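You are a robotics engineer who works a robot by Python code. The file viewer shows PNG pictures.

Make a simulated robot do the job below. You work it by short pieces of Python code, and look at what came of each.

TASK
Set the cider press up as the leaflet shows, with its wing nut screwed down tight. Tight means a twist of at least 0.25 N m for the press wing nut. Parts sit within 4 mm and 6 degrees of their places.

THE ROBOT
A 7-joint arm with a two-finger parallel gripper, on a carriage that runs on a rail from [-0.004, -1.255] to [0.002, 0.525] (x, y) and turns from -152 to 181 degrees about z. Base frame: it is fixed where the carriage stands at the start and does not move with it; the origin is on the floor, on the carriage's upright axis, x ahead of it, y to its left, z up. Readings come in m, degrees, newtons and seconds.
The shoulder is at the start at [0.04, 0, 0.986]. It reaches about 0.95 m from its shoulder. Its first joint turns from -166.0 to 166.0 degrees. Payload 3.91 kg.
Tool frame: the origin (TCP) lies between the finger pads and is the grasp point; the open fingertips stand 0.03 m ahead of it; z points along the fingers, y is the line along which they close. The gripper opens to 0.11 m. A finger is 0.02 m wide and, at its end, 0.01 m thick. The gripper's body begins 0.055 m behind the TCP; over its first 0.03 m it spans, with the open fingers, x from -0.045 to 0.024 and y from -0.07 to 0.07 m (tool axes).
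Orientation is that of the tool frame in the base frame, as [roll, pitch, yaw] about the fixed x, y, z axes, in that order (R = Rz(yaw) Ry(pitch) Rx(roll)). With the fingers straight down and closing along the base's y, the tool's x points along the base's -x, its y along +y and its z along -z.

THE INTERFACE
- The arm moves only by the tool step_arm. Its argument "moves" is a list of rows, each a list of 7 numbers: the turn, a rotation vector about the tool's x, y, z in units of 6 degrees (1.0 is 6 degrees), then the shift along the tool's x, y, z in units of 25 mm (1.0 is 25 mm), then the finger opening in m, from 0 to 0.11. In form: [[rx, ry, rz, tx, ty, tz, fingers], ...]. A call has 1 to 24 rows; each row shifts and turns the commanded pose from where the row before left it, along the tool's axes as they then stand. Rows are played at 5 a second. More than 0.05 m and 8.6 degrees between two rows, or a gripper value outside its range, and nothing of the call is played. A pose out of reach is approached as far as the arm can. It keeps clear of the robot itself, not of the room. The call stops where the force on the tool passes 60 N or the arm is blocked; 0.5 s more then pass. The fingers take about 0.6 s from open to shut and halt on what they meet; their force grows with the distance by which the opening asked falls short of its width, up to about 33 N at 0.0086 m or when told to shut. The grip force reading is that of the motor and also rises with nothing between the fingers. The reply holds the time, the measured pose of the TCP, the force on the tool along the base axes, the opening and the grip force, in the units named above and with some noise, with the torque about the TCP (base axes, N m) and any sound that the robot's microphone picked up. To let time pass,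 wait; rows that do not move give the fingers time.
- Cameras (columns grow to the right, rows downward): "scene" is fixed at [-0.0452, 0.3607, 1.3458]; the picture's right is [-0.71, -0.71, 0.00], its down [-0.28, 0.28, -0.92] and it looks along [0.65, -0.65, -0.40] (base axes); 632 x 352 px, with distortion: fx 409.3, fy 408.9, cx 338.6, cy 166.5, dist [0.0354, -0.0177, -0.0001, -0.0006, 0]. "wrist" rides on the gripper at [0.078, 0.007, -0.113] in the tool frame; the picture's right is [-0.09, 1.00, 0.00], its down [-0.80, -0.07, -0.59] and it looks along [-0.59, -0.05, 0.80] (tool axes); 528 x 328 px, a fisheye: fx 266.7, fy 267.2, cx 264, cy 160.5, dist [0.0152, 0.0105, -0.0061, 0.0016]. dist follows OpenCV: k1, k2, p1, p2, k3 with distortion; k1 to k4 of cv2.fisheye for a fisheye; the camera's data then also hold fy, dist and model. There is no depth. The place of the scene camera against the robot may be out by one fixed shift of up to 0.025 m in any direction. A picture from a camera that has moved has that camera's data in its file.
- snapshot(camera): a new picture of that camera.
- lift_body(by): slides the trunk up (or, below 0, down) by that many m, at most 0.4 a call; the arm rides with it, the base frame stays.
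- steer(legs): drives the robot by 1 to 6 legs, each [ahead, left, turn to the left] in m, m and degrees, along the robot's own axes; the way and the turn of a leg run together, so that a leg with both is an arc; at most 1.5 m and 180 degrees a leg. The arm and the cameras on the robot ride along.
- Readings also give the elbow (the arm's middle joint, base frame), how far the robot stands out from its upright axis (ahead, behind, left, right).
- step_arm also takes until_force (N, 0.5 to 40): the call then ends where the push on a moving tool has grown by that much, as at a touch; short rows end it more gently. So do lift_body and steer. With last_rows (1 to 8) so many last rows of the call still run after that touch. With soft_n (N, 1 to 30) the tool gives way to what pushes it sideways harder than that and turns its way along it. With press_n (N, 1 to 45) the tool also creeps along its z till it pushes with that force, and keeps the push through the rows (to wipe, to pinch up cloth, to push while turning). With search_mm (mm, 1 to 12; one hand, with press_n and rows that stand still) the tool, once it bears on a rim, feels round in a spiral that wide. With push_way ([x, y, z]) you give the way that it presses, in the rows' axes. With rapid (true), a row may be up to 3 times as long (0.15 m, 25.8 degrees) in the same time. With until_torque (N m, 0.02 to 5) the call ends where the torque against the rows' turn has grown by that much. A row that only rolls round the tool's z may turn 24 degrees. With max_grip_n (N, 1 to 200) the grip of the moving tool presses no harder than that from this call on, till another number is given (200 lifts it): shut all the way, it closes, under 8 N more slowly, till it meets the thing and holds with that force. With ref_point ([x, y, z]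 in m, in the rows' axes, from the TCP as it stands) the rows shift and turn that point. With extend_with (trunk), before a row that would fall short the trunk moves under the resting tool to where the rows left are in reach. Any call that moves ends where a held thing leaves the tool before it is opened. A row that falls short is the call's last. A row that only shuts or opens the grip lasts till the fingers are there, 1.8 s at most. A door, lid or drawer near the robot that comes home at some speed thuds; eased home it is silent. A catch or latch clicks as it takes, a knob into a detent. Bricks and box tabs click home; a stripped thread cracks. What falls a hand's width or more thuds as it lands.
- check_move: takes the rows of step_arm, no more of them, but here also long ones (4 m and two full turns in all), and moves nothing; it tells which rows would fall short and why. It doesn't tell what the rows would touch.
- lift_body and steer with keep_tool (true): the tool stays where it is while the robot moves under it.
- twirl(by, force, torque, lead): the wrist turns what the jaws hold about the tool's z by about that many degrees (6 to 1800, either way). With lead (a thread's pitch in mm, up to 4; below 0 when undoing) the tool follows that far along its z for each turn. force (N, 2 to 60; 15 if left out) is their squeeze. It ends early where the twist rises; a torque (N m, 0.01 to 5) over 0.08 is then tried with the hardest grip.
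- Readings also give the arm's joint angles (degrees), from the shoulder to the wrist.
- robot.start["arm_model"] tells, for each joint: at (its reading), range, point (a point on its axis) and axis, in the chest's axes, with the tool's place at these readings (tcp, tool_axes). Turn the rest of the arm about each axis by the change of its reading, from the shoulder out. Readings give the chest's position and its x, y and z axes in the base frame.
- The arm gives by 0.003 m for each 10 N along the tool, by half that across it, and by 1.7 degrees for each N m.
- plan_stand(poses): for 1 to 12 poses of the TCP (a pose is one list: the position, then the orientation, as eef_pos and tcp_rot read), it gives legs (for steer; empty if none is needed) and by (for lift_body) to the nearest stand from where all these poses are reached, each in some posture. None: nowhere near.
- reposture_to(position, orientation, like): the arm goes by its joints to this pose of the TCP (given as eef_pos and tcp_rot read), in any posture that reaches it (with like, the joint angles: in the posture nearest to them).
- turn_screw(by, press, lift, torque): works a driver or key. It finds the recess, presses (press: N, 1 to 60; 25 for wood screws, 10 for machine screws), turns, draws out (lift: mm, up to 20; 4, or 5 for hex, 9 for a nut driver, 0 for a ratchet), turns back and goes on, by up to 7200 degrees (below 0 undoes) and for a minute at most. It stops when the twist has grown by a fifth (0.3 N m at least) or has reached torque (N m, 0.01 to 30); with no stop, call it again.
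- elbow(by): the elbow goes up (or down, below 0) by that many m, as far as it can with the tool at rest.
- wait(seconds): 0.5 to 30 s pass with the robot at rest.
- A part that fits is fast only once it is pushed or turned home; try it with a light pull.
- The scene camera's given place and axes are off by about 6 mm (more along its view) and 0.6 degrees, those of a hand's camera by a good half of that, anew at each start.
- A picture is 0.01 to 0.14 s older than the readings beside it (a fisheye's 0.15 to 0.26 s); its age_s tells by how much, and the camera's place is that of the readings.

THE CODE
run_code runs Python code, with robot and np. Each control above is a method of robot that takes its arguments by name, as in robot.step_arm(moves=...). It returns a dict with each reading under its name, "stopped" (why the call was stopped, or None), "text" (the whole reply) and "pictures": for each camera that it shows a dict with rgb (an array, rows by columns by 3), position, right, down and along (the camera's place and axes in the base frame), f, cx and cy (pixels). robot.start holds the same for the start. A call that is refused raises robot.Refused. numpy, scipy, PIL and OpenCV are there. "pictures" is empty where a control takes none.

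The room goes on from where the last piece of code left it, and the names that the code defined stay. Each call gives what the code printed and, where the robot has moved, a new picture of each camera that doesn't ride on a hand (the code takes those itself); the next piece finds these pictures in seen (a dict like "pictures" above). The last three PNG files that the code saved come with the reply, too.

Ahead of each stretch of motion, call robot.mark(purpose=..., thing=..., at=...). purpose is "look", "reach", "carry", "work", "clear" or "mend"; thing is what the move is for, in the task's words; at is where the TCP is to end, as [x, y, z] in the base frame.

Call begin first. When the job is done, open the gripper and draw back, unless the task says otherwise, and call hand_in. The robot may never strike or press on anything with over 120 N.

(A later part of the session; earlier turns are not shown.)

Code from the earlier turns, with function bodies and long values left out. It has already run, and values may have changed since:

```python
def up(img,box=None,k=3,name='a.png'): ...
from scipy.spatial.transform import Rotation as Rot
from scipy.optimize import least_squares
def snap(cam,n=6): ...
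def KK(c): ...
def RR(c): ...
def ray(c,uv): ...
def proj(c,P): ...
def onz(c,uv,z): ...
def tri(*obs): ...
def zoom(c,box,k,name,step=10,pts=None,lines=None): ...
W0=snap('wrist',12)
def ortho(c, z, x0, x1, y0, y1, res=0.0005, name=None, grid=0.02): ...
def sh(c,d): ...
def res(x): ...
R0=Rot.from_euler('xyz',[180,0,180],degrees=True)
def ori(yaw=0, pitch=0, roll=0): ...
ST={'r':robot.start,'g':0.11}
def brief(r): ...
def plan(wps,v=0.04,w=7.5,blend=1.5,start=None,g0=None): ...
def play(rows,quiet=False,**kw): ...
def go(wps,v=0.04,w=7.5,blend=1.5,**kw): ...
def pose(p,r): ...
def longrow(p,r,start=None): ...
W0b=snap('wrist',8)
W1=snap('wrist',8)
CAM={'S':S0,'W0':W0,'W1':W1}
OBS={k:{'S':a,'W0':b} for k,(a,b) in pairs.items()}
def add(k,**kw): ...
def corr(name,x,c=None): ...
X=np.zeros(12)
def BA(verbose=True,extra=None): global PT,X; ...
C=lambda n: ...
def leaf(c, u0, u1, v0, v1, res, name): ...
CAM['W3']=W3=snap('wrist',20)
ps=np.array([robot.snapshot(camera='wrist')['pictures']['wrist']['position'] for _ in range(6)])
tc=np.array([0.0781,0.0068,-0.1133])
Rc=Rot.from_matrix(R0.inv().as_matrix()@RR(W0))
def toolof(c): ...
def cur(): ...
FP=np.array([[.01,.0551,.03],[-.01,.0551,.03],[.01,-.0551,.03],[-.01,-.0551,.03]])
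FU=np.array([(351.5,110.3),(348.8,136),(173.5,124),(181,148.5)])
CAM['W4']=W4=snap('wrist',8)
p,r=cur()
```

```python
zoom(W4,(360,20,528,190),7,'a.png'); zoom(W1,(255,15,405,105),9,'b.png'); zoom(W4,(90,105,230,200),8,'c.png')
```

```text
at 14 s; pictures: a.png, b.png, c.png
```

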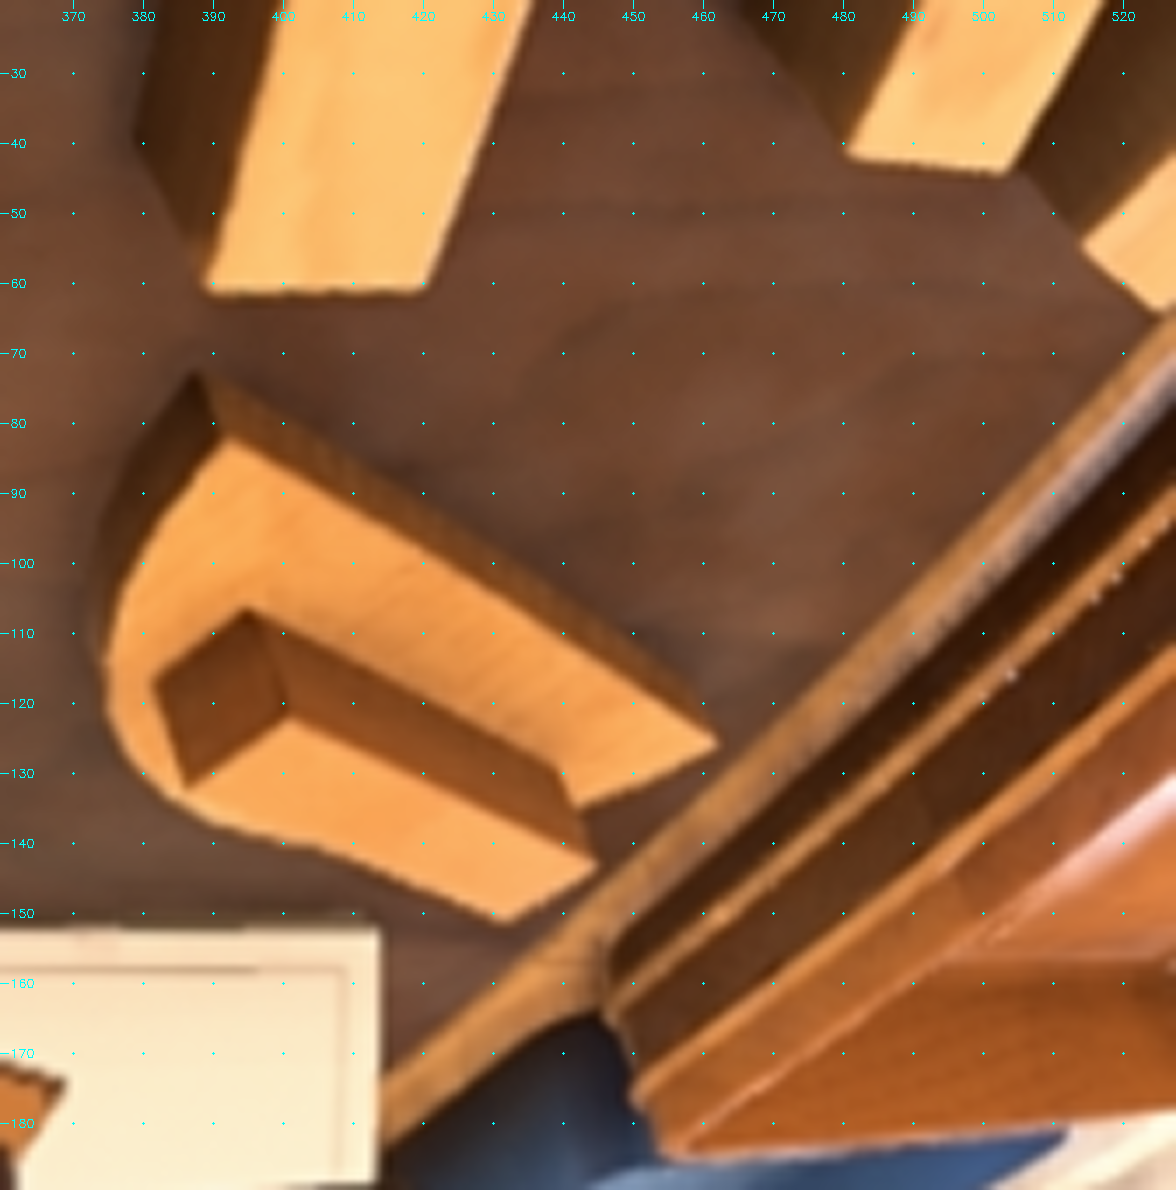

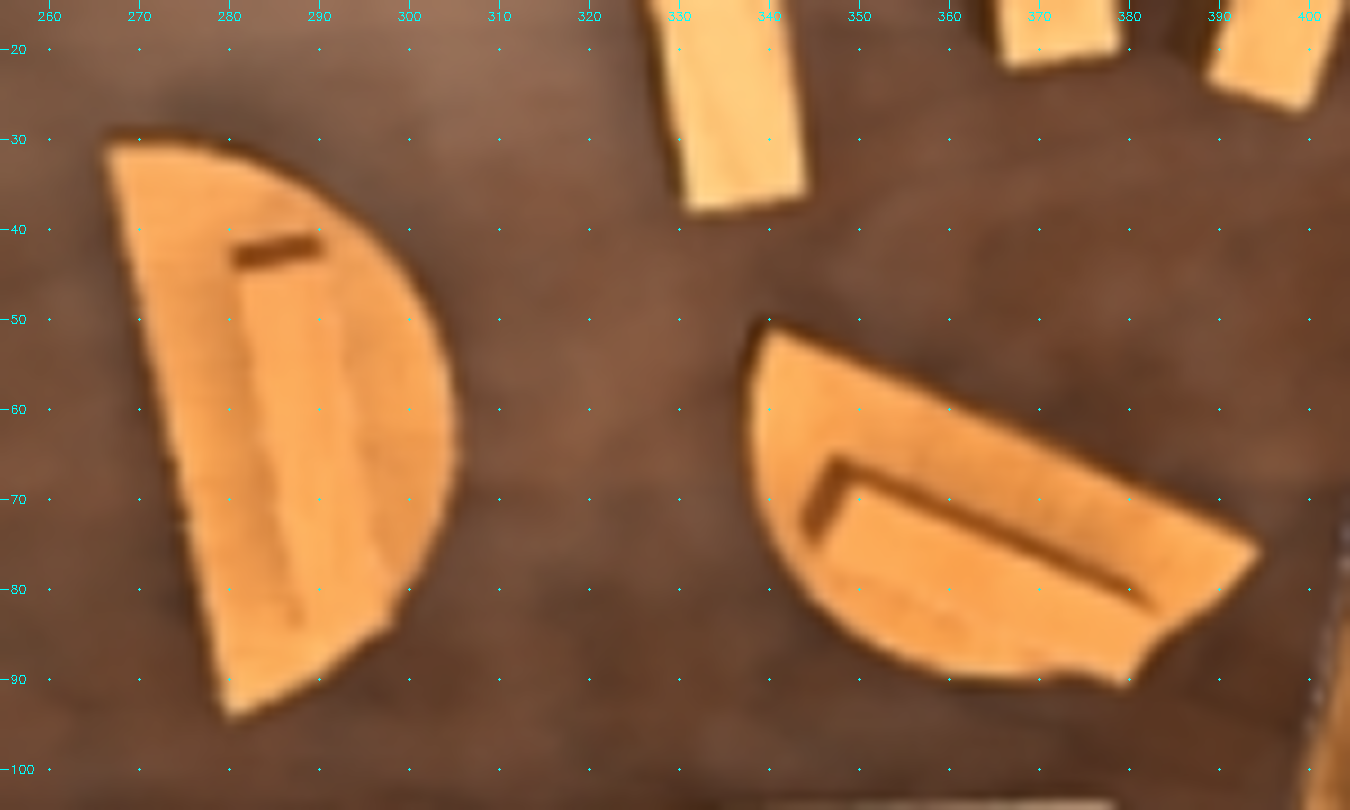

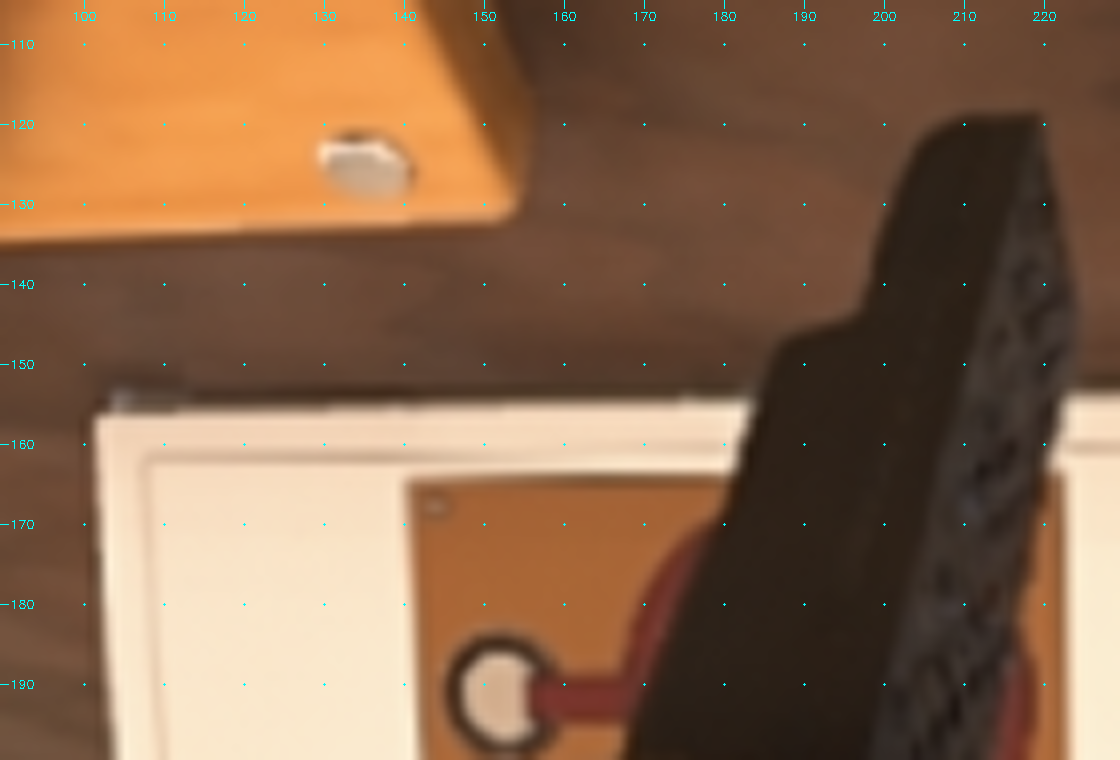

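```python
add('H1 tip',W4=(209.7,21),W1=(266.2,30.7)); add('H1 tip2',W4=(242.3,141),W1=(279.6,94.4))
add('H1 b1',W4=(248.7,69.8),W1=(280.8,44.6),S=(306.7,220.8)); add('H1 b2',W4=(279.3,67),W1=(290.6,42.8),S=(302,224.6)); add('H1 b3',W4=(282.3,140.7),W1=(298,83.8),S=(276.7,213.8)); add('H1 b4',W4=(260.3,142.3),S=(282,210.2))
add('B c4',W4=(388.8,61.6)); add('B c3',W4=(420.3,61)); add('C c4',W4=(480.3,41.8)); add('C c3',W4=(503.6,44.4)); add('D c4',W4=(514,54.7)); add('D c3',W4=(525,64.2))
add('H2 tip1',W4=(392.2,81.8)); add('H2 tip2',W4=(462.3,125.8))
add('H2 b1',W4=(401,121.8),W1=(349.3,68.3),S=(249,233.5)); add('H2 b2',W4=(386.3,132.3),S=(247,229.8)); add('H2 b3',W4=(431.7,151.6),W1=(379.7,90.9),S=(208.5,237.8)); add('H2 b4',W4=(445,142.8),S=(210.5,242))
add('leaf bl',W4=(413.7,152.4)); add('leaf br',W4=(101.3,156.3)); add('L1',W4=(140.2,164.3)); add('L2',W4=(222.6,163.4)); add('board c2',W4=(154.5,132)); add('screw2',W4=(135,125.7))
FING=[((.01,.0551,.03),(351.5,110.3)),((-.01,.0551,.03),(348.8,136)),((.01,-.0551,.03),(173.5,124)),((-.01,-.0551,.03),(181,148.5)),((.01,.0248,.03),(303.7,112.4)),((.01,-.0248,.03),(219.5,118.6))]
DV={}
def corr(name,x,c=None,dv=None):
    c=dict(CAM[name] if c is None else c); R=RR(c)
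    if c['model']!='fisheye': dp=x[0:3]; R=R@Rot.from_rotvec(x[3:6]).as_matrix(); k=1+x[12]
    else:
        dv=np.zeros(6) if dv is None else dv
        dp=R@x[6:9]+dv[:3]; R=R@Rot.from_rotvec(x[9:12]+dv[3:]).as_matrix(); k=1+x[13]; c['cx']=c['cx']+x[14]*267; c['cy']=c['cy']+x[15]*267
    c['f']=c['f']*k;c['fy']=c['fy']*k
    c['position']=c['position']+dp; c['right'],c['down'],c['along']=R.T; return c
C=lambda n:corr(n,X,dv=DV.get(n))
X=np.r_[X[:12],0,0,0,0]; NX=16
SIG=np.r_[[.015]*3,[.008]*3,.003,.003,.005,[.005]*3,.003,.003,.003,.003]
def BA(verbose=True,extra=None,sv=(.0003,.001)):
    global X,PT,DV
    keys=[k for k in OBS if len(OBS[k])>1]
    P0=np.array([tri(*[(C(n),uv) for n,uv in OBS[k].items()])[0] for k in keys])
    idx={n:[i for i,k in enumerate(keys) if n in OBS[k]] for n in CAM}; idx={n:v for n,v in idx.items() if v}
    uvs={n:np.array([OBS[keys[i]][n] for i in idx[n]]) for n in idx}; names=list(idx); nv=6*len(names); SV=np.tile(np.repeat(sv,3),len(names))
    def f(z):
        P=z[NX+nv:].reshape(-1,3); D=z[NX:NX+nv].reshape(-1,6)
        r=[((proj(corr(n,z[:NX],dv=D[j]),P[idx[n]])-uvs[n])/.3).ravel() for j,n in enumerate(names)]+[z[:NX]/SIG,D.ravel()/SV]
        if extra: r.append(extra(z[:NX],dict(zip(keys,P))))
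        return np.concatenate(r)
    s=least_squares(f,np.r_[X,np.zeros(nv),P0.ravel()],loss='soft_l1',f_scale=2,x_scale=1e-3,max_nfev=25)
    X=s.x[:NX]; PT=dict(zip(keys,s.x[NX+nv:].reshape(-1,3))); DV=dict(zip(names,s.x[NX:NX+nv].reshape(-1,6)))
    sd=np.sqrt(np.diag(np.linalg.inv(s.jac.T@s.jac)))
    print('X',X,'\nsd',sd[:NX],'rms',np.sqrt(np.mean(s.fun**2)))
    if verbose:
        for n in names: print(n,(DV[n]*1000).round(1))
        for i,k in enumerate(keys):
            if verbose is True or any(k.startswith(v) for v in verbose): print(k,PT[k],'sd',(sd[NX+nv+3*i:NX+nv+3+3*i]*1000).round(1),{n:round(float(np.linalg.norm(proj(C(n),PT[k])[0]-uv)),1) for n,uv in OBS[k].items()})
LEVEL=[['blockA top c1','blockA top c2']+[a+' c%d'%i for a in 'BCD' for i in (1,2,3,4)],['H1 tip','H1 tip2','H2 tip1','H2 tip2'],['H%d b%d'%(a,i) for a in (1,2) for i in (1,2,3,4)],['leaf bl','leaf br'],['board corner','board c2'],['screw','screw2']]
def level(x,P):
    r=[]
    for g in LEVEL:
        z=np.array([P[k][2] for k in g if k in P]); r+=list((z-z.mean())/.0002)
    return np.array(r)
BA(True,level)
p,r=toolof(W0); c=corr('W0',X)
for P_,uv in FING: print(proj(c,p+r.apply(P_))[0]-uv)
```

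```text
X [-0.0141 -0.0076 -0.0037 -0.0074 -0.0015 -0.0014  0.0018  0.0001 -0.0056 -0.0003  0.0065 -0.0035 -0.0006 -0.0028 -0.0017 -0.0002] 
sd [0.0033 0.0043 0.0034 0.0026 0.0025 0.0017 0.0027 0.0018 0.0021 0.0026 0.0028 0.0015 0.0029 0.0024 0.0028 0.0024] rms 0.7228736026885648
S [-0.  0. -0.  0.  0. -0.]
W0 [ 0.1  0.1  0.1 -0.5  0.7  0.2]
W1 [-0.3 -0.2 -0.   2.7 -1.   0.6]
W2 [-0.1 -0.2 -0.1  0.3 -0.9 -0.6]
W3 [ 0.6  0.3  0.2 -1.3  0.6 -0.7]
W4 [-0.1 -0.  -0.1 -0.3  0.6  0.4]
washer hole [ 0.4486 -0.2741  0.7835] sd [2.1 2.8 2.2] {'S': 0.4, 'W0': 0.4}
nut hole [ 0.4584 -0.4356  0.7849] sd [2.1 2.8 2.4] {'S': 0.3, 'W0': 0.2}
board corner [ 0.5008 -0.3101  0.7782] sd [2.1 2.8 2.1] {'S': 0.4, 'W0': 0.3}
screw [ 0.5153 -0.324   0.7808] sd [2.  2.8 2.1] {'S': 0.1, 'W0': 0.1}
cup rim [ 0.4591 -0.5725  0.8219] sd [2.2 3.  2.7] {'S': 0.4, 'W0': 0.3}
ring [ 0.6056 -0.5963  0.7822] sd [3.  3.3 3.2] {'S': 0.8, 'W0': 0.6}
blockA top c1 [ 0.4215 -0.1873  0.7871] sd [2.  2.9 2. ] {'S': 0.4, 'W0': 0.3}
blockA top c2 [ 0.4251 -0.2123  0.787 ] sd [2.  2.8 2. ] {'S': 0.3, 'W0': 0.3}
B c1 [ 0.4966 -0.1176  0.7871] sd [2.1 2.9 2. ] {'S': 0.2, 'W0': 0.3}
B c2 [ 0.5026 -0.1434  0.787 ] sd [2.1 2.9 2. ] {'S': 0.3, 'W0': 0.3}
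C c1 [ 0.4632 -0.0505  0.7871] sd [2.1 3.  2. ] {'S': 0.4, 'W0': 0.7}
C c2 [ 0.4667 -0.0755  0.787 ] sd [2.1 2.9 2. ] {'S': 0.5, 'W0': 0.6}
C c3 [ 0.5807 -0.0267  0.7871] sd [2.  2.9 2. ] {'S': 0.2, 'W0': 0.6, 'W1': 0.1, 'W4': 0.1}
C c4 [ 0.5855 -0.0525  0.787 ] sd [2.  2.9 2. ] {'S': 0.1, 'W0': 0.2, 'W1': 0.3, 'W4': 0.1}
D c1 [0.474  0.0429 0.787 ] sd [2.1 3.  2. ] {'S': 0.1, 'W0': 0.2}
D c2 [0.4684 0.0175 0.787 ] sd [2.1 3.  2. ] {'S': 0.3, 'W0': 0.6}
D c3 [0.5916 0.0196 0.787 ] sd [2.1 2.9 2. ] {'S': 0.2, 'W0': 0.4, 'W1': 0.0, 'W4': 0.1}
D c4 [ 0.5864 -0.0054  0.7871] sd [2.  2.9 2. ] {'S': 0.1, 'W0': 0.3, 'W1': 0.2, 'W4': 0.1}
H1 tip [ 0.6031 -0.2417  0.7741] sd [2.  2.7 2. ] {'S': 0.3, 'W0': 0.5, 'W1': 0.1, 'W4': 0.1}
B c3 [ 0.6146 -0.0952  0.787 ] sd [2.  2.8 2. ] {'S': 0.5, 'W1': 0.1, 'W4': 0.1}
B c4 [ 0.6195 -0.1205  0.7871] sd [2.  2.8 2. ] {'S': 0.1, 'W1': 0.3, 'W4': 0.1}
board c2 [ 0.7189 -0.3093  0.7782] sd [2.2 2.8 2.1] {'S': 0.5, 'W1': 0.1, 'W4': 0.1}
screw2 [ 0.7037 -0.3242  0.7808] sd [2.1 2.8 2.1] {'S': 0.3, 'W1': 0.0, 'W4': 0.1}
H2 tip1 [ 0.6513 -0.0983  0.7742] sd [2.  2.8 2. ] {'S': 0.5, 'W1': 0.2, 'W4': 0.2}
H2 tip2 [0.7083 0.0346 0.7741] sd [2.1 3.  2. ] {'S': 0.3, 'W1': 0.0, 'W4': 0.1}
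leaf br [ 0.7889 -0.4115  0.7653] sd [2.  2.8 2. ] {'S': 0.4, 'W1': 0.4, 'W3': 0.2, 'W4': 0.1}
leaf bl [0.7888 0.0109 0.7653] sd [2.1 3.  2. ] {'S': 0.2, 'W1': 0.3, 'W3': 0.3, 'W4': 0.4}
sp top [ 0.6127 -0.4308  1.093 ] sd [2.1 3.4 2.2] {'S': 0.6, 'W1': 0.2}
sp base [ 0.6076 -0.4279  0.9717] sd [1.9 2.9 2.2] {'S': 0.3, 'W1': 0.1}
L1 [ 0.7939 -0.3535  0.7749] sd [2.1 2.8 2.1] {'W1': 0.4, 'W3': 0.1, 'W4': 0.1}
L2 [ 0.7946 -0.2485  0.7746] sd [2.3 2.8 2.1] {'W1': 1.0, 'W3': 0.3, 'W4': 0.2}
L3 [ 0.8295 -0.2486  0.8336] sd [2.7 2.8 2.2] {'W1': 0.4, 'W3': 0.1}
L4 [ 0.8137 -0.2867  0.8026] sd [2.9 2.8 2.7] {'W1': 0.0, 'W3': 0.0}
L5 [ 0.796  -0.1174  0.7732] sd [2.4 3.  2.4] {'W1': 0.4, 'W3': 0.1}
L6 [ 0.8404 -0.1991  0.8458] sd [2.5 2.8 2. ] {'W1': 0.2, 'W3': 0.1}
L7 [ 0.8383 -0.3008  0.8469] sd [2.5 2.8 2. ] {'W1': 0.4, 'W3': 0.1}
L8 [ 0.8385 -0.4037  0.8453] sd [2.3 2.9 2.1] {'W1': 0.6, 'W3': 0.2, 'W2': 0.2}
L9 [ 0.8646 -0.0435  0.8859] sd [2.6 3.  1.9] {'W2': 0.1, 'W3': 0.1}
L10 [ 0.8759 -0.2982  0.9286] sd [3.  2.9 2.5] {'W1': 0.3, 'W2': 0.1}
L11 [ 0.8749 -0.2004  0.9298] sd [3.8 2.9 3. ] {'W1': 0.2, 'W2': 0.1}
L12 [ 0.8797 -0.0993  0.9256] sd [2.5 3.1 2.4] {'W1': 0.2, 'W2': 0.1}
H1 tip2 [ 0.7463 -0.2236  0.7741] sd [2.2 2.8 2. ] {'W4': 0.3, 'W1': 0.4}
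H1 b1 [ 0.6276 -0.2173  0.7943] sd [1.9 2.8 2. ] {'W4': 0.1, 'W1': 0.6, 'S': 0.3}
H1 b2 [ 0.6248 -0.1982  0.7943] sd [1.9 2.8 2. ] {'W4': 0.3, 'W1': 0.5, 'S': 0.4}
H1 b3 [ 0.7132 -0.1867  0.7942] sd [2.  2.8 2. ] {'W4': 0.3, 'W1': 0.3, 'S': 0.6}
H1 b4 [ 0.7159 -0.2067  0.7942] sd [2.1 2.8 2. ] {'W4': 0.0, 'S': 0.1}
H2 b1 [ 0.681  -0.0813  0.7942] sd [2.  2.8 2. ] {'W4': 0.3, 'W1': 0.3, 'S': 0.5}
H2 b2 [ 0.6987 -0.0884  0.7941] sd [2.1 2.9 2. ] {'W4': 0.3, 'S': 0.5}
H2 b3 [ 0.7358 -0.0056  0.7941] sd [2.1 2.9 1.9] {'W4': 0.2, 'W1': 0.2, 'S': 0.2}
H2 b4 [0.7154 0.0002 0.7942] sd [2.1 2.9 1.9] {'W4': 0.1, 'S': 0.1}
[-5.7462 -4.7119]
[-5.3728 -3.0595]
[-0.494  -5.2489]
[-0.6111 -3.9719]
[-5.6322 -4.5249]
[-1.285  -4.5993]
at 14 s; pictures: none, as the robot has not moved
```

```python
pW0,rW0=toolof(W0)
def fing(x):
    e=proj(corr('W0',x),pW0+rW0.apply([a for a,b in FING]))-np.array([b for a,b in FING]); return np.array([e[:,0].mean()/.3,e[:,1].mean()/1.5])
def extra(x,P): return np.r_[level(x,P),fing(x)]
BA(['H1','sp','board','screw'],extra); print(fing(X))
def circ(c,r,z,a0=0,a1=360,n=73):
    a=np.radians(np.linspace(a0,a1,n)); return np.c_[c[0]+r*np.cos(a),c[1]+r*np.sin(a),np.full(n,z)]
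SP=np.array([(PT['screw'][0]+PT['screw2'][0])/2,(PT['screw'][1]+PT['screw2'][1])/2-0.104]); print(SP)
def press_lines(SP,zr=0.987,zp=0.971,zt=1.093): return [circ(SP,.076,zr),circ(SP,.086,zr),circ(SP,.006,zp),circ(SP,.006,zt)]
zoom(C('W1'),(70,30,210,175),8,'a.png',lines=press_lines(SP)); zoom(C('S'),(325,80,415,160),12,'b.png',lines=press_lines(SP))
ortho(C('W1'),0.987,0.51,0.71,-0.53,-0.33,0.0002,'c.png');
```

```text
X [-0.016  -0.009  -0.005  -0.0075 -0.0016 -0.0011 -0.0003 -0.002  -0.006  -0.      0.0066 -0.0034 -0.0006 -0.0018 -0.0013 -0.0007] 
sd [0.0029 0.0032 0.0033 0.0026 0.0025 0.0017 0.0003 0.001  0.002  0.0026 0.0028 0.0015 0.0029 0.0022 0.0027 0.0024] rms 0.7289913578378333
S [ 0. -0. -0.  0.  0. -0.]
W0 [ 0.1  0.1  0.1 -0.6  0.6  0.2]
W1 [-0.2 -0.1 -0.1  2.2 -0.9  0.7]
W2 [-0.2 -0.3 -0.   0.3 -0.9 -0.8]
W3 [ 0.9  0.3  0.2 -1.2  0.6 -0.7]
W4 [-0.2  0.  -0.1 -0.2  0.8  0.4]
board corner [ 0.4995 -0.3122  0.7762] sd [1.7 0.8 1.6] {'S': 0.4, 'W0': 0.3}
screw [ 0.5141 -0.3261  0.7787] sd [1.7 0.8 1.6] {'S': 0.1, 'W0': 0.1}
H1 tip [ 0.602  -0.2438  0.7721] sd [1.7 0.4 1.5] {'S': 0.3, 'W0': 0.5, 'W1': 0.1, 'W4': 0.1}
board c2 [ 0.718  -0.3114  0.7762] sd [1.9 0.6 1.6] {'S': 0.5, 'W1': 0.1, 'W4': 0.1}
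screw2 [ 0.7028 -0.3263  0.7787] sd [1.9 0.7 1.6] {'S': 0.3, 'W1': 0.0, 'W4': 0.1}
sp top [ 0.6114 -0.4331  1.0912] sd [1.9 2.2 1.9] {'S': 0.5, 'W1': 0.2}
sp base [ 0.6063 -0.4301  0.9698] sd [1.6 1.3 1.9] {'S': 0.2, 'W1': 0.1}
H1 tip2 [ 0.7454 -0.2256  0.772 ] sd [2.  0.5 1.5] {'W4': 0.3, 'W1': 0.4}
H1 b1 [ 0.6266 -0.2193  0.7922] sd [1.7 0.4 1.5] {'W4': 0.1, 'W1': 0.6, 'S': 0.3}
H1 b2 [ 0.6238 -0.2002  0.7922] sd [1.7 0.4 1.5] {'W4': 0.3, 'W1': 0.5, 'S': 0.3}
H1 b3 [ 0.7123 -0.1887  0.7922] sd [1.8 0.4 1.4] {'W4': 0.3, 'W1': 0.3, 'S': 0.6}
H1 b4 [ 0.715  -0.2087  0.7922] sd [1.9 0.4 1.5] {'W4': 0.0, 'S': 0.1}
[-0.0743 -0.6966]
[ 0.6084 -0.4302]
at 14 s; pictures: a.png, b.png, c.png
```

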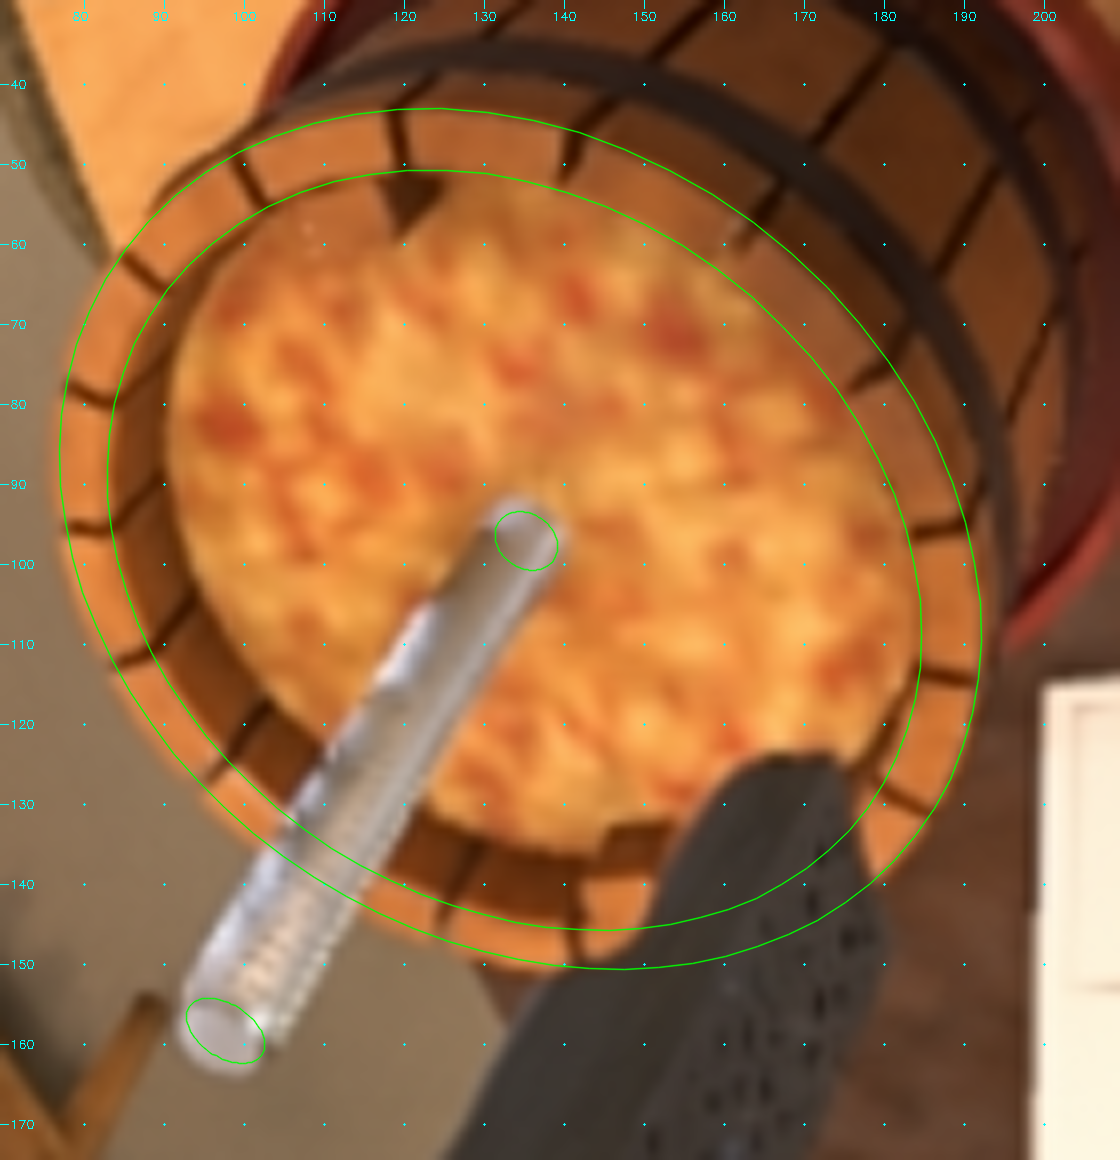

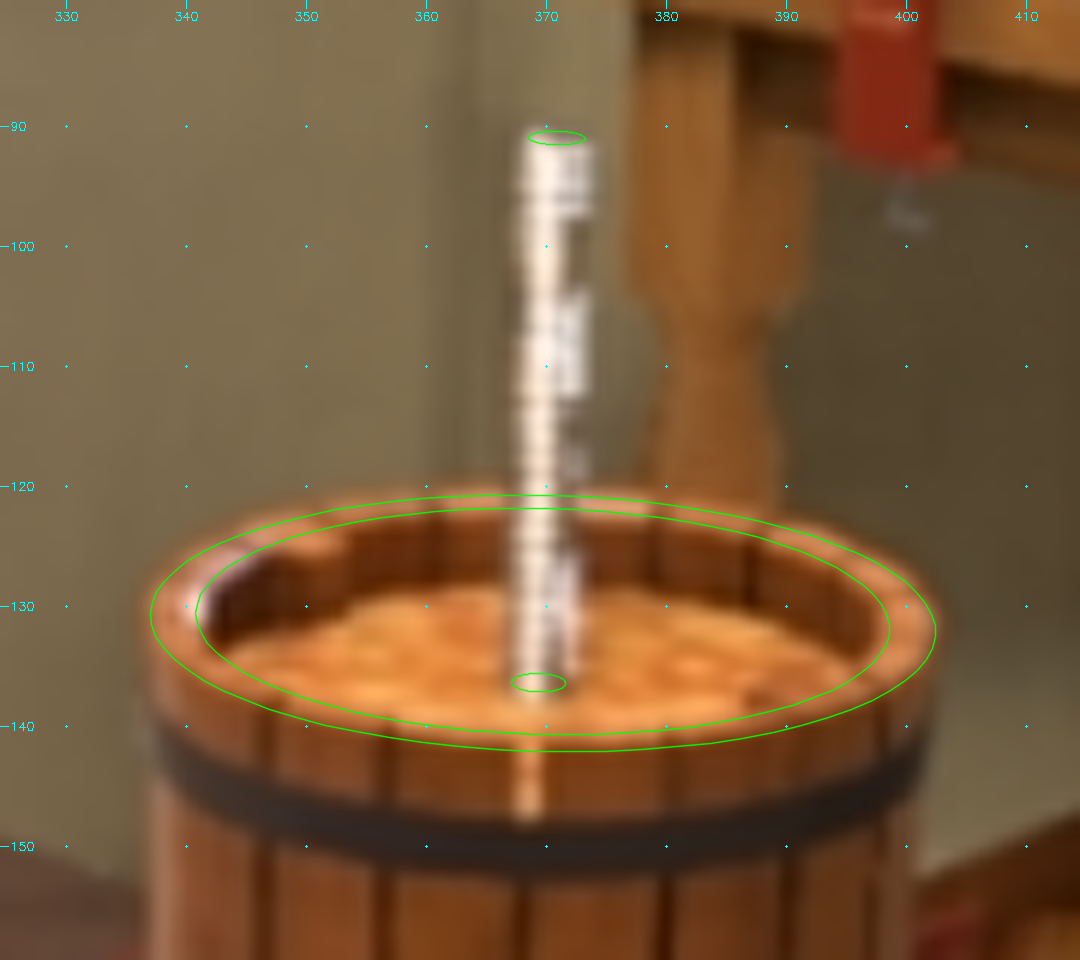

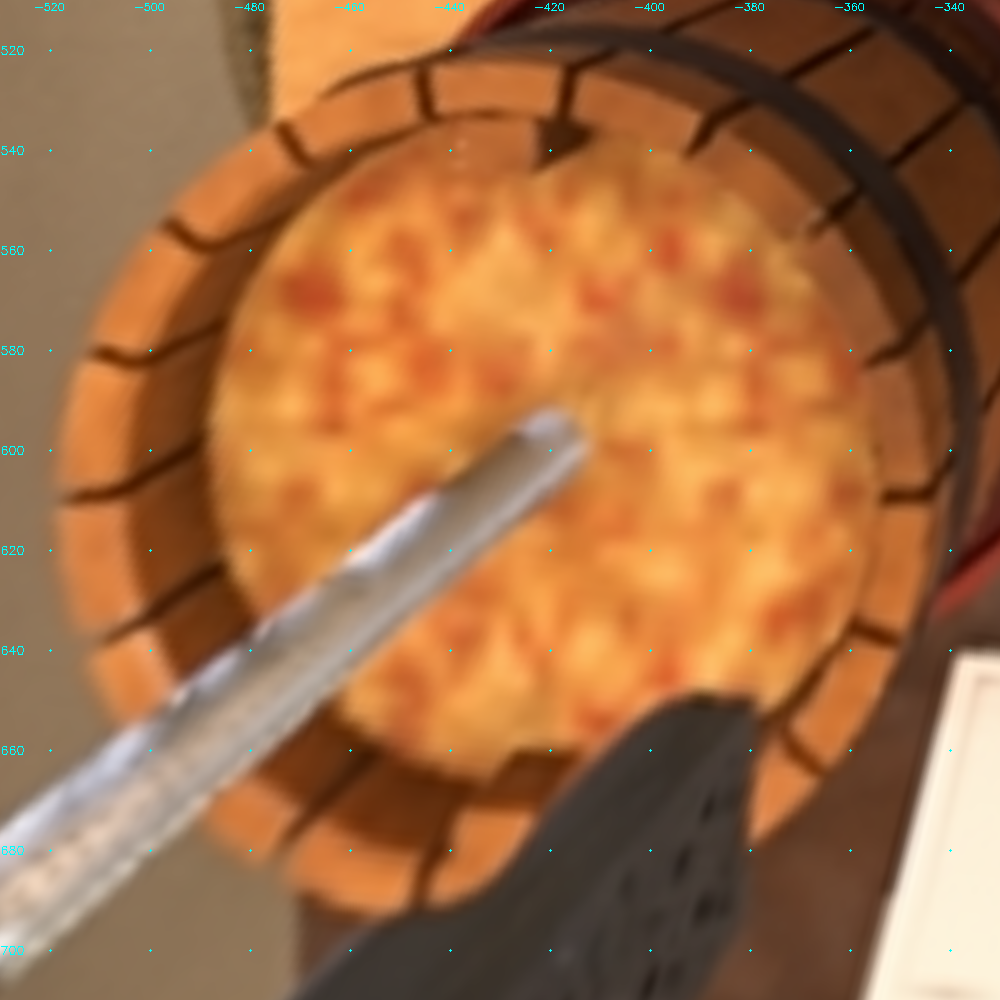

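```python
def tcp_for(tip,r): return np.array(tip,float)-r.apply([0,0,0.03])
def u(a): a=np.radians(a); return np.array([np.cos(a),np.sin(a),0])
def show():
    p,r=cur(); e=(r*R0.inv()).as_euler('ZYX',degrees=True); print('tcp',p,'yaw,pitch,roll',(e*[1,-1,1]).round(2)); return p,r
def grip(g,n=1,**kw): return play([[0,0,0,0,0,0,g]]*n,**kw)
b1=np.mean([PT['H1 b%d'%i] for i in (1,2,3,4)],0); yaw1=7.2
rg=ori(yaw1,26); tip=b1-0.021*u(yaw1); tip[2]=0.779; pg=tcp_for(tip,rg); print(pg)
robot.mark(purpose='reach',thing='first half board of the press',at=list(map(float,pg)))
go([(pg,rg,0.04)],v=0.015); show()
CAM['W5']=snap('wrist',4)
r=grip(0); print(r['text']); show()
CAM['W6']=snap('wrist',6)
def half_lines(b,yaw,side):
    # b: centre of the batten's top; side=+1: round edge to the left of yaw direction
    ex=u(yaw);ey=u(yaw+90)*side; o=b-0.0408*ey-[0,0,.02]; a=np.linspace(np.arcsin(10/73),np.pi-np.arcsin(10/73),40)
    arc=o+0.073*(np.outer(np.cos(a),ex)+np.outer(np.sin(a),ey)); arc=np.r_[arc,np.linspace(arc[-1],arc[0],10)]
    return [arc,rect(b,yaw,.045,.01)]
def rect(c,yaw,a,b):
    q=[np.array(c)+i*a*u(yaw)+j*b*u(yaw+90) for i,j in [(1,1),(1,-1),(-1,-1),(-1,1),(1,1)]]
    return np.concatenate([np.linspace(q[i],q[i+1],10) for i in range(4)])
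zoom(C('W5'),(150,0,390,210),5,'a.png',lines=half_lines(b1,yaw1,1)); zoom(C('W6'),(150,0,390,210),5,'b.png',lines=half_lines(b1,yaw1,1));
```

```text
[ 0.6355 -0.2085  0.806 ]
t 15.8 pos [0.636, -0.2077, 0.8065] rot [-179.8, 26.1, -172.6] F [-0.3, -0.7, 0.3] M [0.0, 0.0, 0.02] w 0.0409 gf 0.0 q [6.2, 49.3, 6.5, 104.2, -15.4, 1.0, 4.7] stop None
tcp [ 0.637  -0.2082  0.8067] yaw,pitch,roll [ 7.3  25.98  0.06]
t 16.8 pos [0.636, -0.2077, 0.8066] rot [-179.8, 26.1, -172.6] F [0.4, -0.5, 0.0] M [-0.01, -0.01, -0.01] w 0.0194 gf 32.9 q [6.2, 49.3, 6.4, 104.3, -15.5, 0.9, 4.7] stop None
time: 16.8
eef_pos: [0.636, -0.2077, 0.8066]
tcp_rot: [-179.8, 26.1, -172.6]
contact_force: [0.4, -0.5, 0.0]
mean force: [0.09, -0.01, -0.17]
moment: [-0.01, -0.01, -0.01]
gripper_width: 0.0194
grasp_force: 32.9
joint angles: [6.2, 49.3, 6.4, 104.3, -15.5, 0.9, 4.7]
elbow: [0.3481, -0.2384, 1.2925]
joints allow a turn about the tool's z of: [260.0, -240.0]
trunk travel left (down, up): [-0.521, 0.069]
robot x, y, heading: [-0.0007, -0.2056, -0.4]
stands out: [0.66, 0.209, 0.941, 1.26]
chest position: [-0.0008, -0.2064, 1.0752]
chest axes: [[1.0, -0.0046, 0.0], [0.0046, 1.0, 0.0], [0.0, 0.0, 1.0]]
tcp [ 0.6371 -0.2082  0.8067] yaw,pitch,roll [ 7.33 26.05  0.02]
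at 17 s; pictures: scene, a.png, b.png
```

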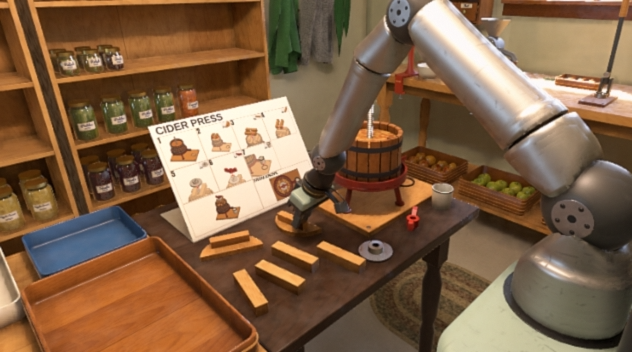

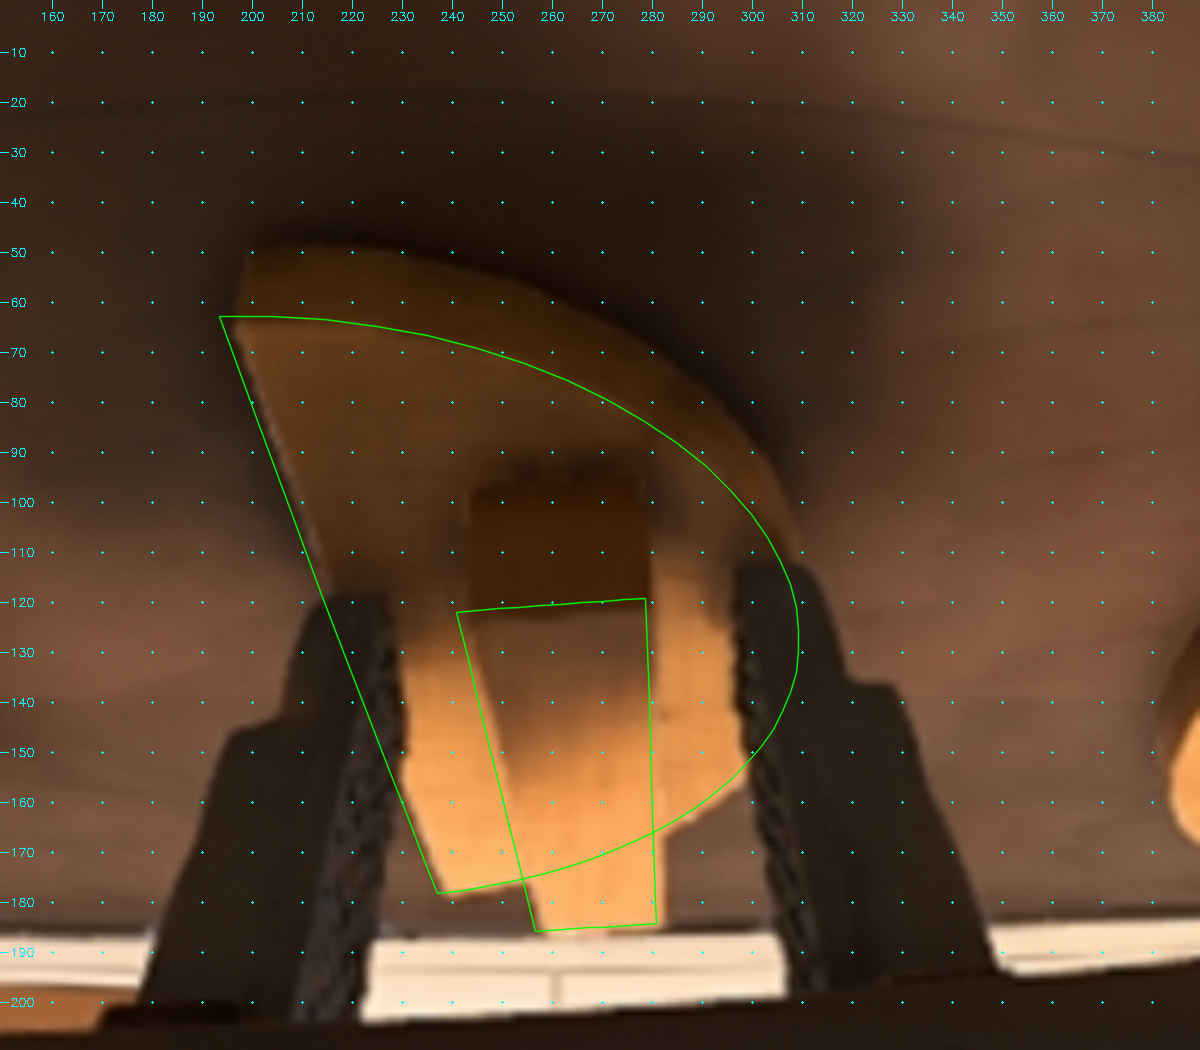

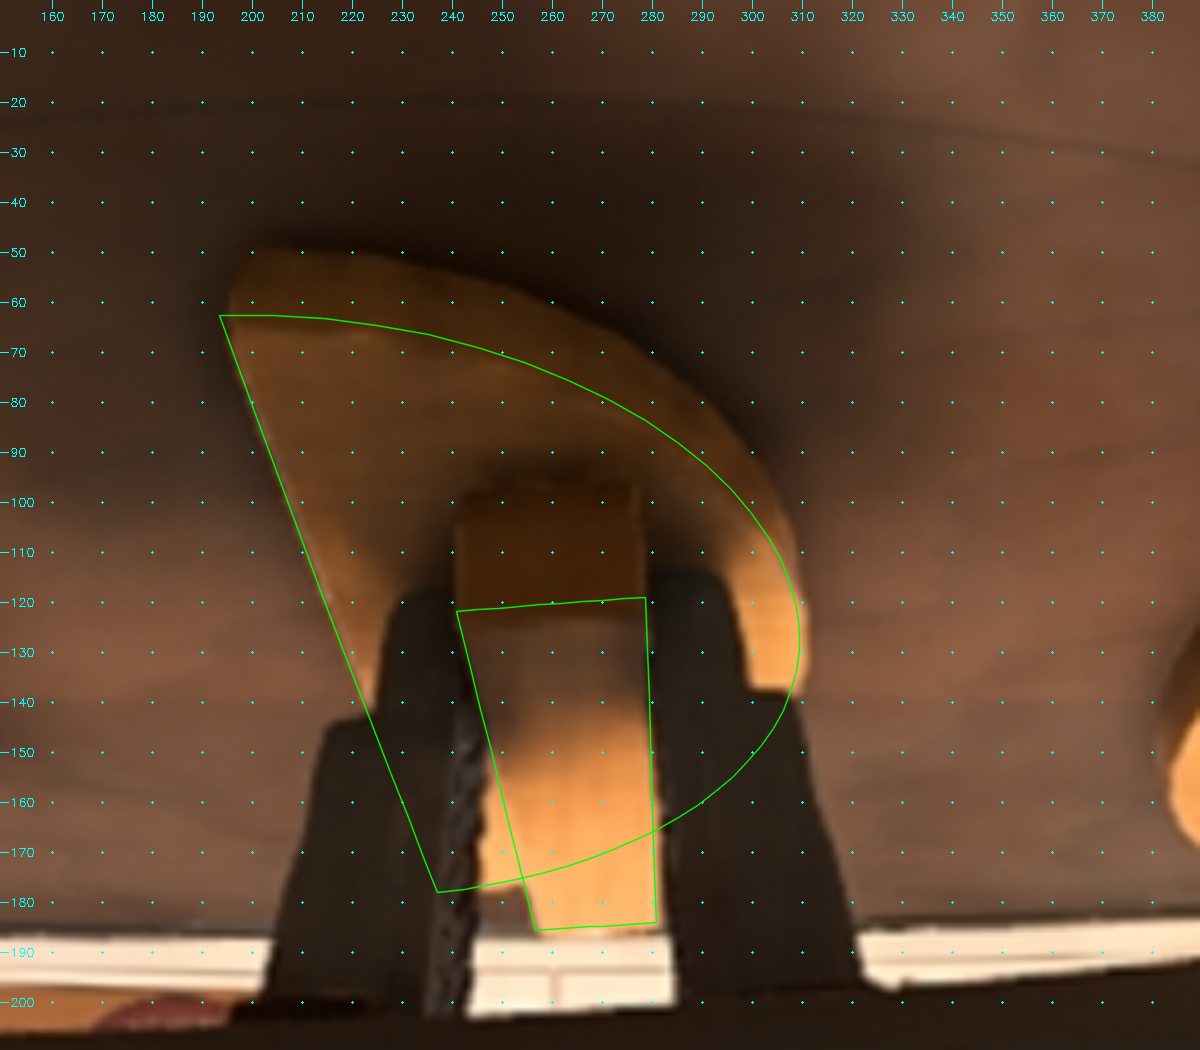

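```python
add('H1 tip',W5=(196.5,65.5)); add('H1 tip2',W5=(238.3,179)); add('H1 b1',W5=(243.2,124.5)); add('H1 b2',W5=(280,121.8))
READ={'W0':([0.317,-0.3833,1.196],[180,0,180]),'W1':([0.5496,-0.2493,1.1709],[-179.9,8.1,179.9]),'W2':([0.8294,-0.2382,1.0005],[179.7,42.0,179.9]),'W3':([0.7832,-0.2553,0.857],[-179.9,26.2,-179.7]),'W4':([0.6342,-0.212,0.8507],[179.9,26.0,-173.2]),'W5':([0.636,-0.2077,0.8065],[-179.8,26.1,-172.6])}
def fromread(c,p,e):
    c=dict(c); r=Rot.from_euler('xyz',e,degrees=True); c['position']=np.array(p)+r.apply(tc); c['right'],c['down'],c['along']=(r*Rc).as_matrix().T; return c
CAM0=dict(CAM)
for n in READ: CAM[n]=fromread(CAM0[n],*READ[n])
BA(['H1 b','sp','board'],extra,sv=(.0006,.002)); print(fing(X))
CAM.update(CAM0)
BA(['H1 b','sp','board'],extra,sv=(.0006,.002)); print(fing(X))
print(toolof(W0b)[0])
```

```text
X [-0.0172 -0.0078 -0.0056 -0.0068 -0.0034 -0.0001 -0.0006 -0.0027 -0.0036 -0.0013  0.0072 -0.0029 -0.0007 -0.0007 -0.0027 -0.0005] 
sd [0.0033 0.0035 0.0034 0.0027 0.0028 0.0018 0.0004 0.0011 0.0024 0.0028 0.0033 0.0019 0.0029 0.0023 0.003  0.0025] rms 0.6641056888708271
S [-0. -0.  0.  0.  0.  0.]
W0 [ 0.2  0.2  0.1 -0.5  2.1  0.3]
W1 [-0.4 -0.1 -0.1  2.9  0.4 -0.3]
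W2 [-0.5 -0.2 -0.   0.7 -0.7 -1. ]
W3 [ 1.3 -0.1  0.2 -2.3 -2.   0.3]
W4 [ 0.2  0.5 -0.5 -1.1  1.5  0.9]
W5 [-0.4 -0.2  0.2 -0.1 -0.1 -0.6]
board corner [ 0.5008 -0.3107  0.7754] sd [2.  0.9 1.9] {'S': 0.4, 'W0': 0.3}
board c2 [ 0.7198 -0.3098  0.7754] sd [2.3 0.7 1.9] {'S': 0.5, 'W1': 0.1, 'W4': 0.1}
sp top [ 0.6115 -0.4314  1.0911] sd [2.2 2.3 2.1] {'S': 0.4, 'W1': 0.1}
sp base [ 0.6073 -0.4287  0.9694] sd [1.9 1.4 2.1] {'S': 0.2, 'W1': 0.1}
H1 b1 [ 0.628  -0.2181  0.7914] sd [2.  0.5 1.7] {'W4': 0.2, 'W1': 0.6, 'S': 0.4, 'W5': 0.2}
H1 b2 [ 0.6252 -0.1989  0.7914] sd [2.  0.5 1.7] {'W4': 0.2, 'W1': 0.4, 'S': 0.3, 'W5': 0.1}
H1 b3 [ 0.7141 -0.1872  0.7914] sd [2.2 0.5 1.7] {'W4': 0.3, 'W1': 0.3, 'S': 0.6}
H1 b4 [ 0.7169 -0.2072  0.7914] sd [2.2 0.5 1.7] {'W4': 0.0, 'S': 0.1}
[-0.0346 -0.5809]
X [-0.0156 -0.0086 -0.0051 -0.0075 -0.0018  0.0005 -0.0002 -0.0027 -0.0055 -0.0023  0.0056 -0.0024 -0.0005 -0.0005 -0.0021 -0.0008] 
sd [0.0033 0.0035 0.0034 0.0027 0.0028 0.0018 0.0004 0.0011 0.0025 0.0028 0.0031 0.002  0.0029 0.0023 0.0028 0.0025] rms 0.6757632722328472
S [ 0.  0. -0. -0.  0. -0.]
W0 [0.2 0.2 0.  0.  1.7 0.3]
W1 [-0.4 -0.2 -0.   2.6 -0.2  1.8]
W2 [-0.4 -0.4 -0.   0.5 -1.3 -1.6]
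W3 [ 1.3  0.7  0.4 -2.7  0.3 -0.8]
W4 [ 0.1  0.3 -0.2 -1.5  1.1  0.8]
W5 [-0.5 -0.6 -0.2  0.3 -0.6 -0.9]
board corner [ 0.5004 -0.3116  0.7759] sd [2.1 0.9 1.9] {'S': 0.4, 'W0': 0.4}
board c2 [ 0.7189 -0.3109  0.7759] sd [2.3 0.7 1.9] {'S': 0.4, 'W1': 0.1, 'W4': 0.1}
sp top [ 0.6106 -0.4318  1.0913] sd [2.2 2.3 2.1] {'S': 0.4, 'W1': 0.2}
sp base [ 0.6062 -0.4292  0.9698] sd [1.9 1.4 2.1] {'S': 0.2, 'W1': 0.1}
H1 b1 [ 0.6273 -0.219   0.792 ] sd [2.1 0.5 1.7] {'W4': 0.2, 'W1': 0.6, 'S': 0.4, 'W5': 0.2}
H1 b2 [ 0.6247 -0.1998  0.7921] sd [2.1 0.5 1.7] {'W4': 0.1, 'W1': 0.4, 'S': 0.3, 'W5': 0.1}
H1 b3 [ 0.7133 -0.1884  0.792 ] sd [2.2 0.5 1.7] {'W4': 0.3, 'W1': 0.3, 'S': 0.6}
H1 b4 [ 0.716  -0.2083  0.792 ] sd [2.3 0.5 1.7] {'W4': 0.0, 'S': 0.1}
[-0.0386 -0.4862]
[ 0.3155 -0.3791  1.194 ]
at 17 s; pictures: none, as the robot has not moved
```

```python
def avgpose(c,p,e):
    p1,r1=toolof(c); r=Rot.concatenate([r1,Rot.from_euler('xyz',e,degrees=True)]).mean(); return (p1+np.array(p))/2,r
def cur(): return avgpose(robot.snapshot(camera='wrist')['pictures']['wrist'],ST['r']['eef_pos'],ST['r']['tcp_rot'])
for n in READ:
    p,r=avgpose(CAM0[n],*READ[n]); CAM[n]=fromread(CAM0[n],p,r.as_euler('xyz',degrees=True))
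def look(name,n=6):
    c=snap('wrist',n); p,r=cur(); CAM[name]=fromread(c,p,r.as_euler('xyz',degrees=True)); return C(name)
look('W6'); G1=cur()
robot.mark(purpose='carry',thing='first half board of the press',at=[0.5755,-0.389,1.013])
go([(G1[0]+[0,0,0.04],G1[1],0,0.025),((0.60,-0.235,1.0),ori(2,26)),((0.58,-0.29,1.055),ori(0.2,26))],v=0.035); show()
zoom(look('W7'),(0,0,400,220),4,'a.png')
```

```text
t 19.3 pos [0.5787, -0.2885, 1.0551] rot [-179.8, 26.0, -179.5] F [0.1, 0.0, -1.1] M [0.0, 0.0, 0.0] w 0.0194 gf 33.3 q [27.0, 17.9, 19.9, 110.3, -3.9, 27.1, -7.1] stop None
tcp [ 0.5796 -0.2895  1.0561] yaw,pitch,roll [ 0.46 25.98 -0.17]
at 19 s; pictures: scene, a.png
```

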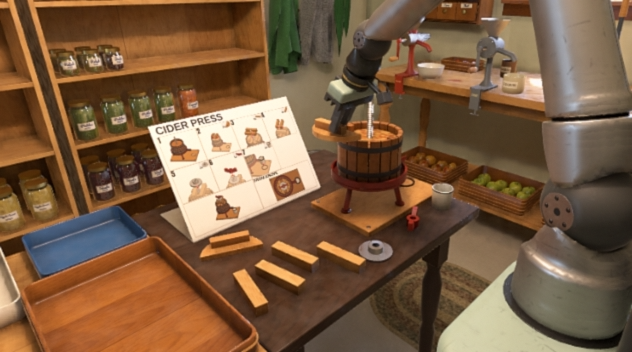

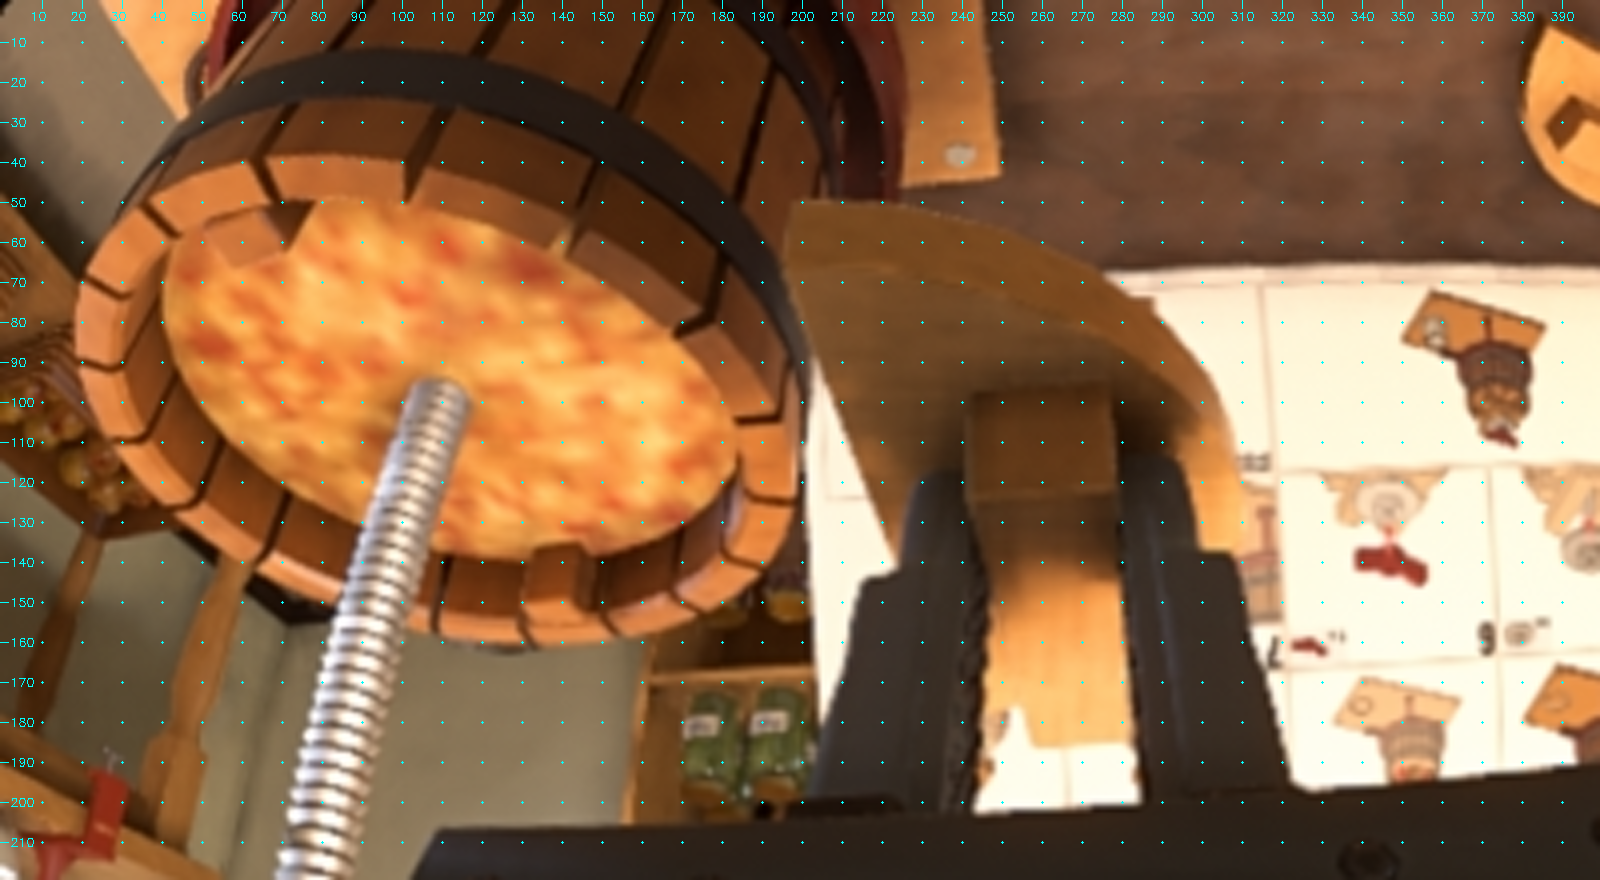

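```python
add('board c2',W7=(249.7,43.5)); add('screw2',W7=(239.5,38.3)); add('H2 tip1',W7=(387,6.3)); add('L5',W7=(357,71.8)); add('L2',W7=(287.8,73.8))
ortho(C('W7'),0.987,0.51,0.71,-0.53,-0.33,0.0002,'a.png'); zoom(C('W7'),(10,25,210,170),7,'b.png',lines=press_lines(SP)); zoom(C('W1'),(70,30,210,175),8,'c.png')
```

```text
at 19 s; pictures: a.png, b.png, c.png
```

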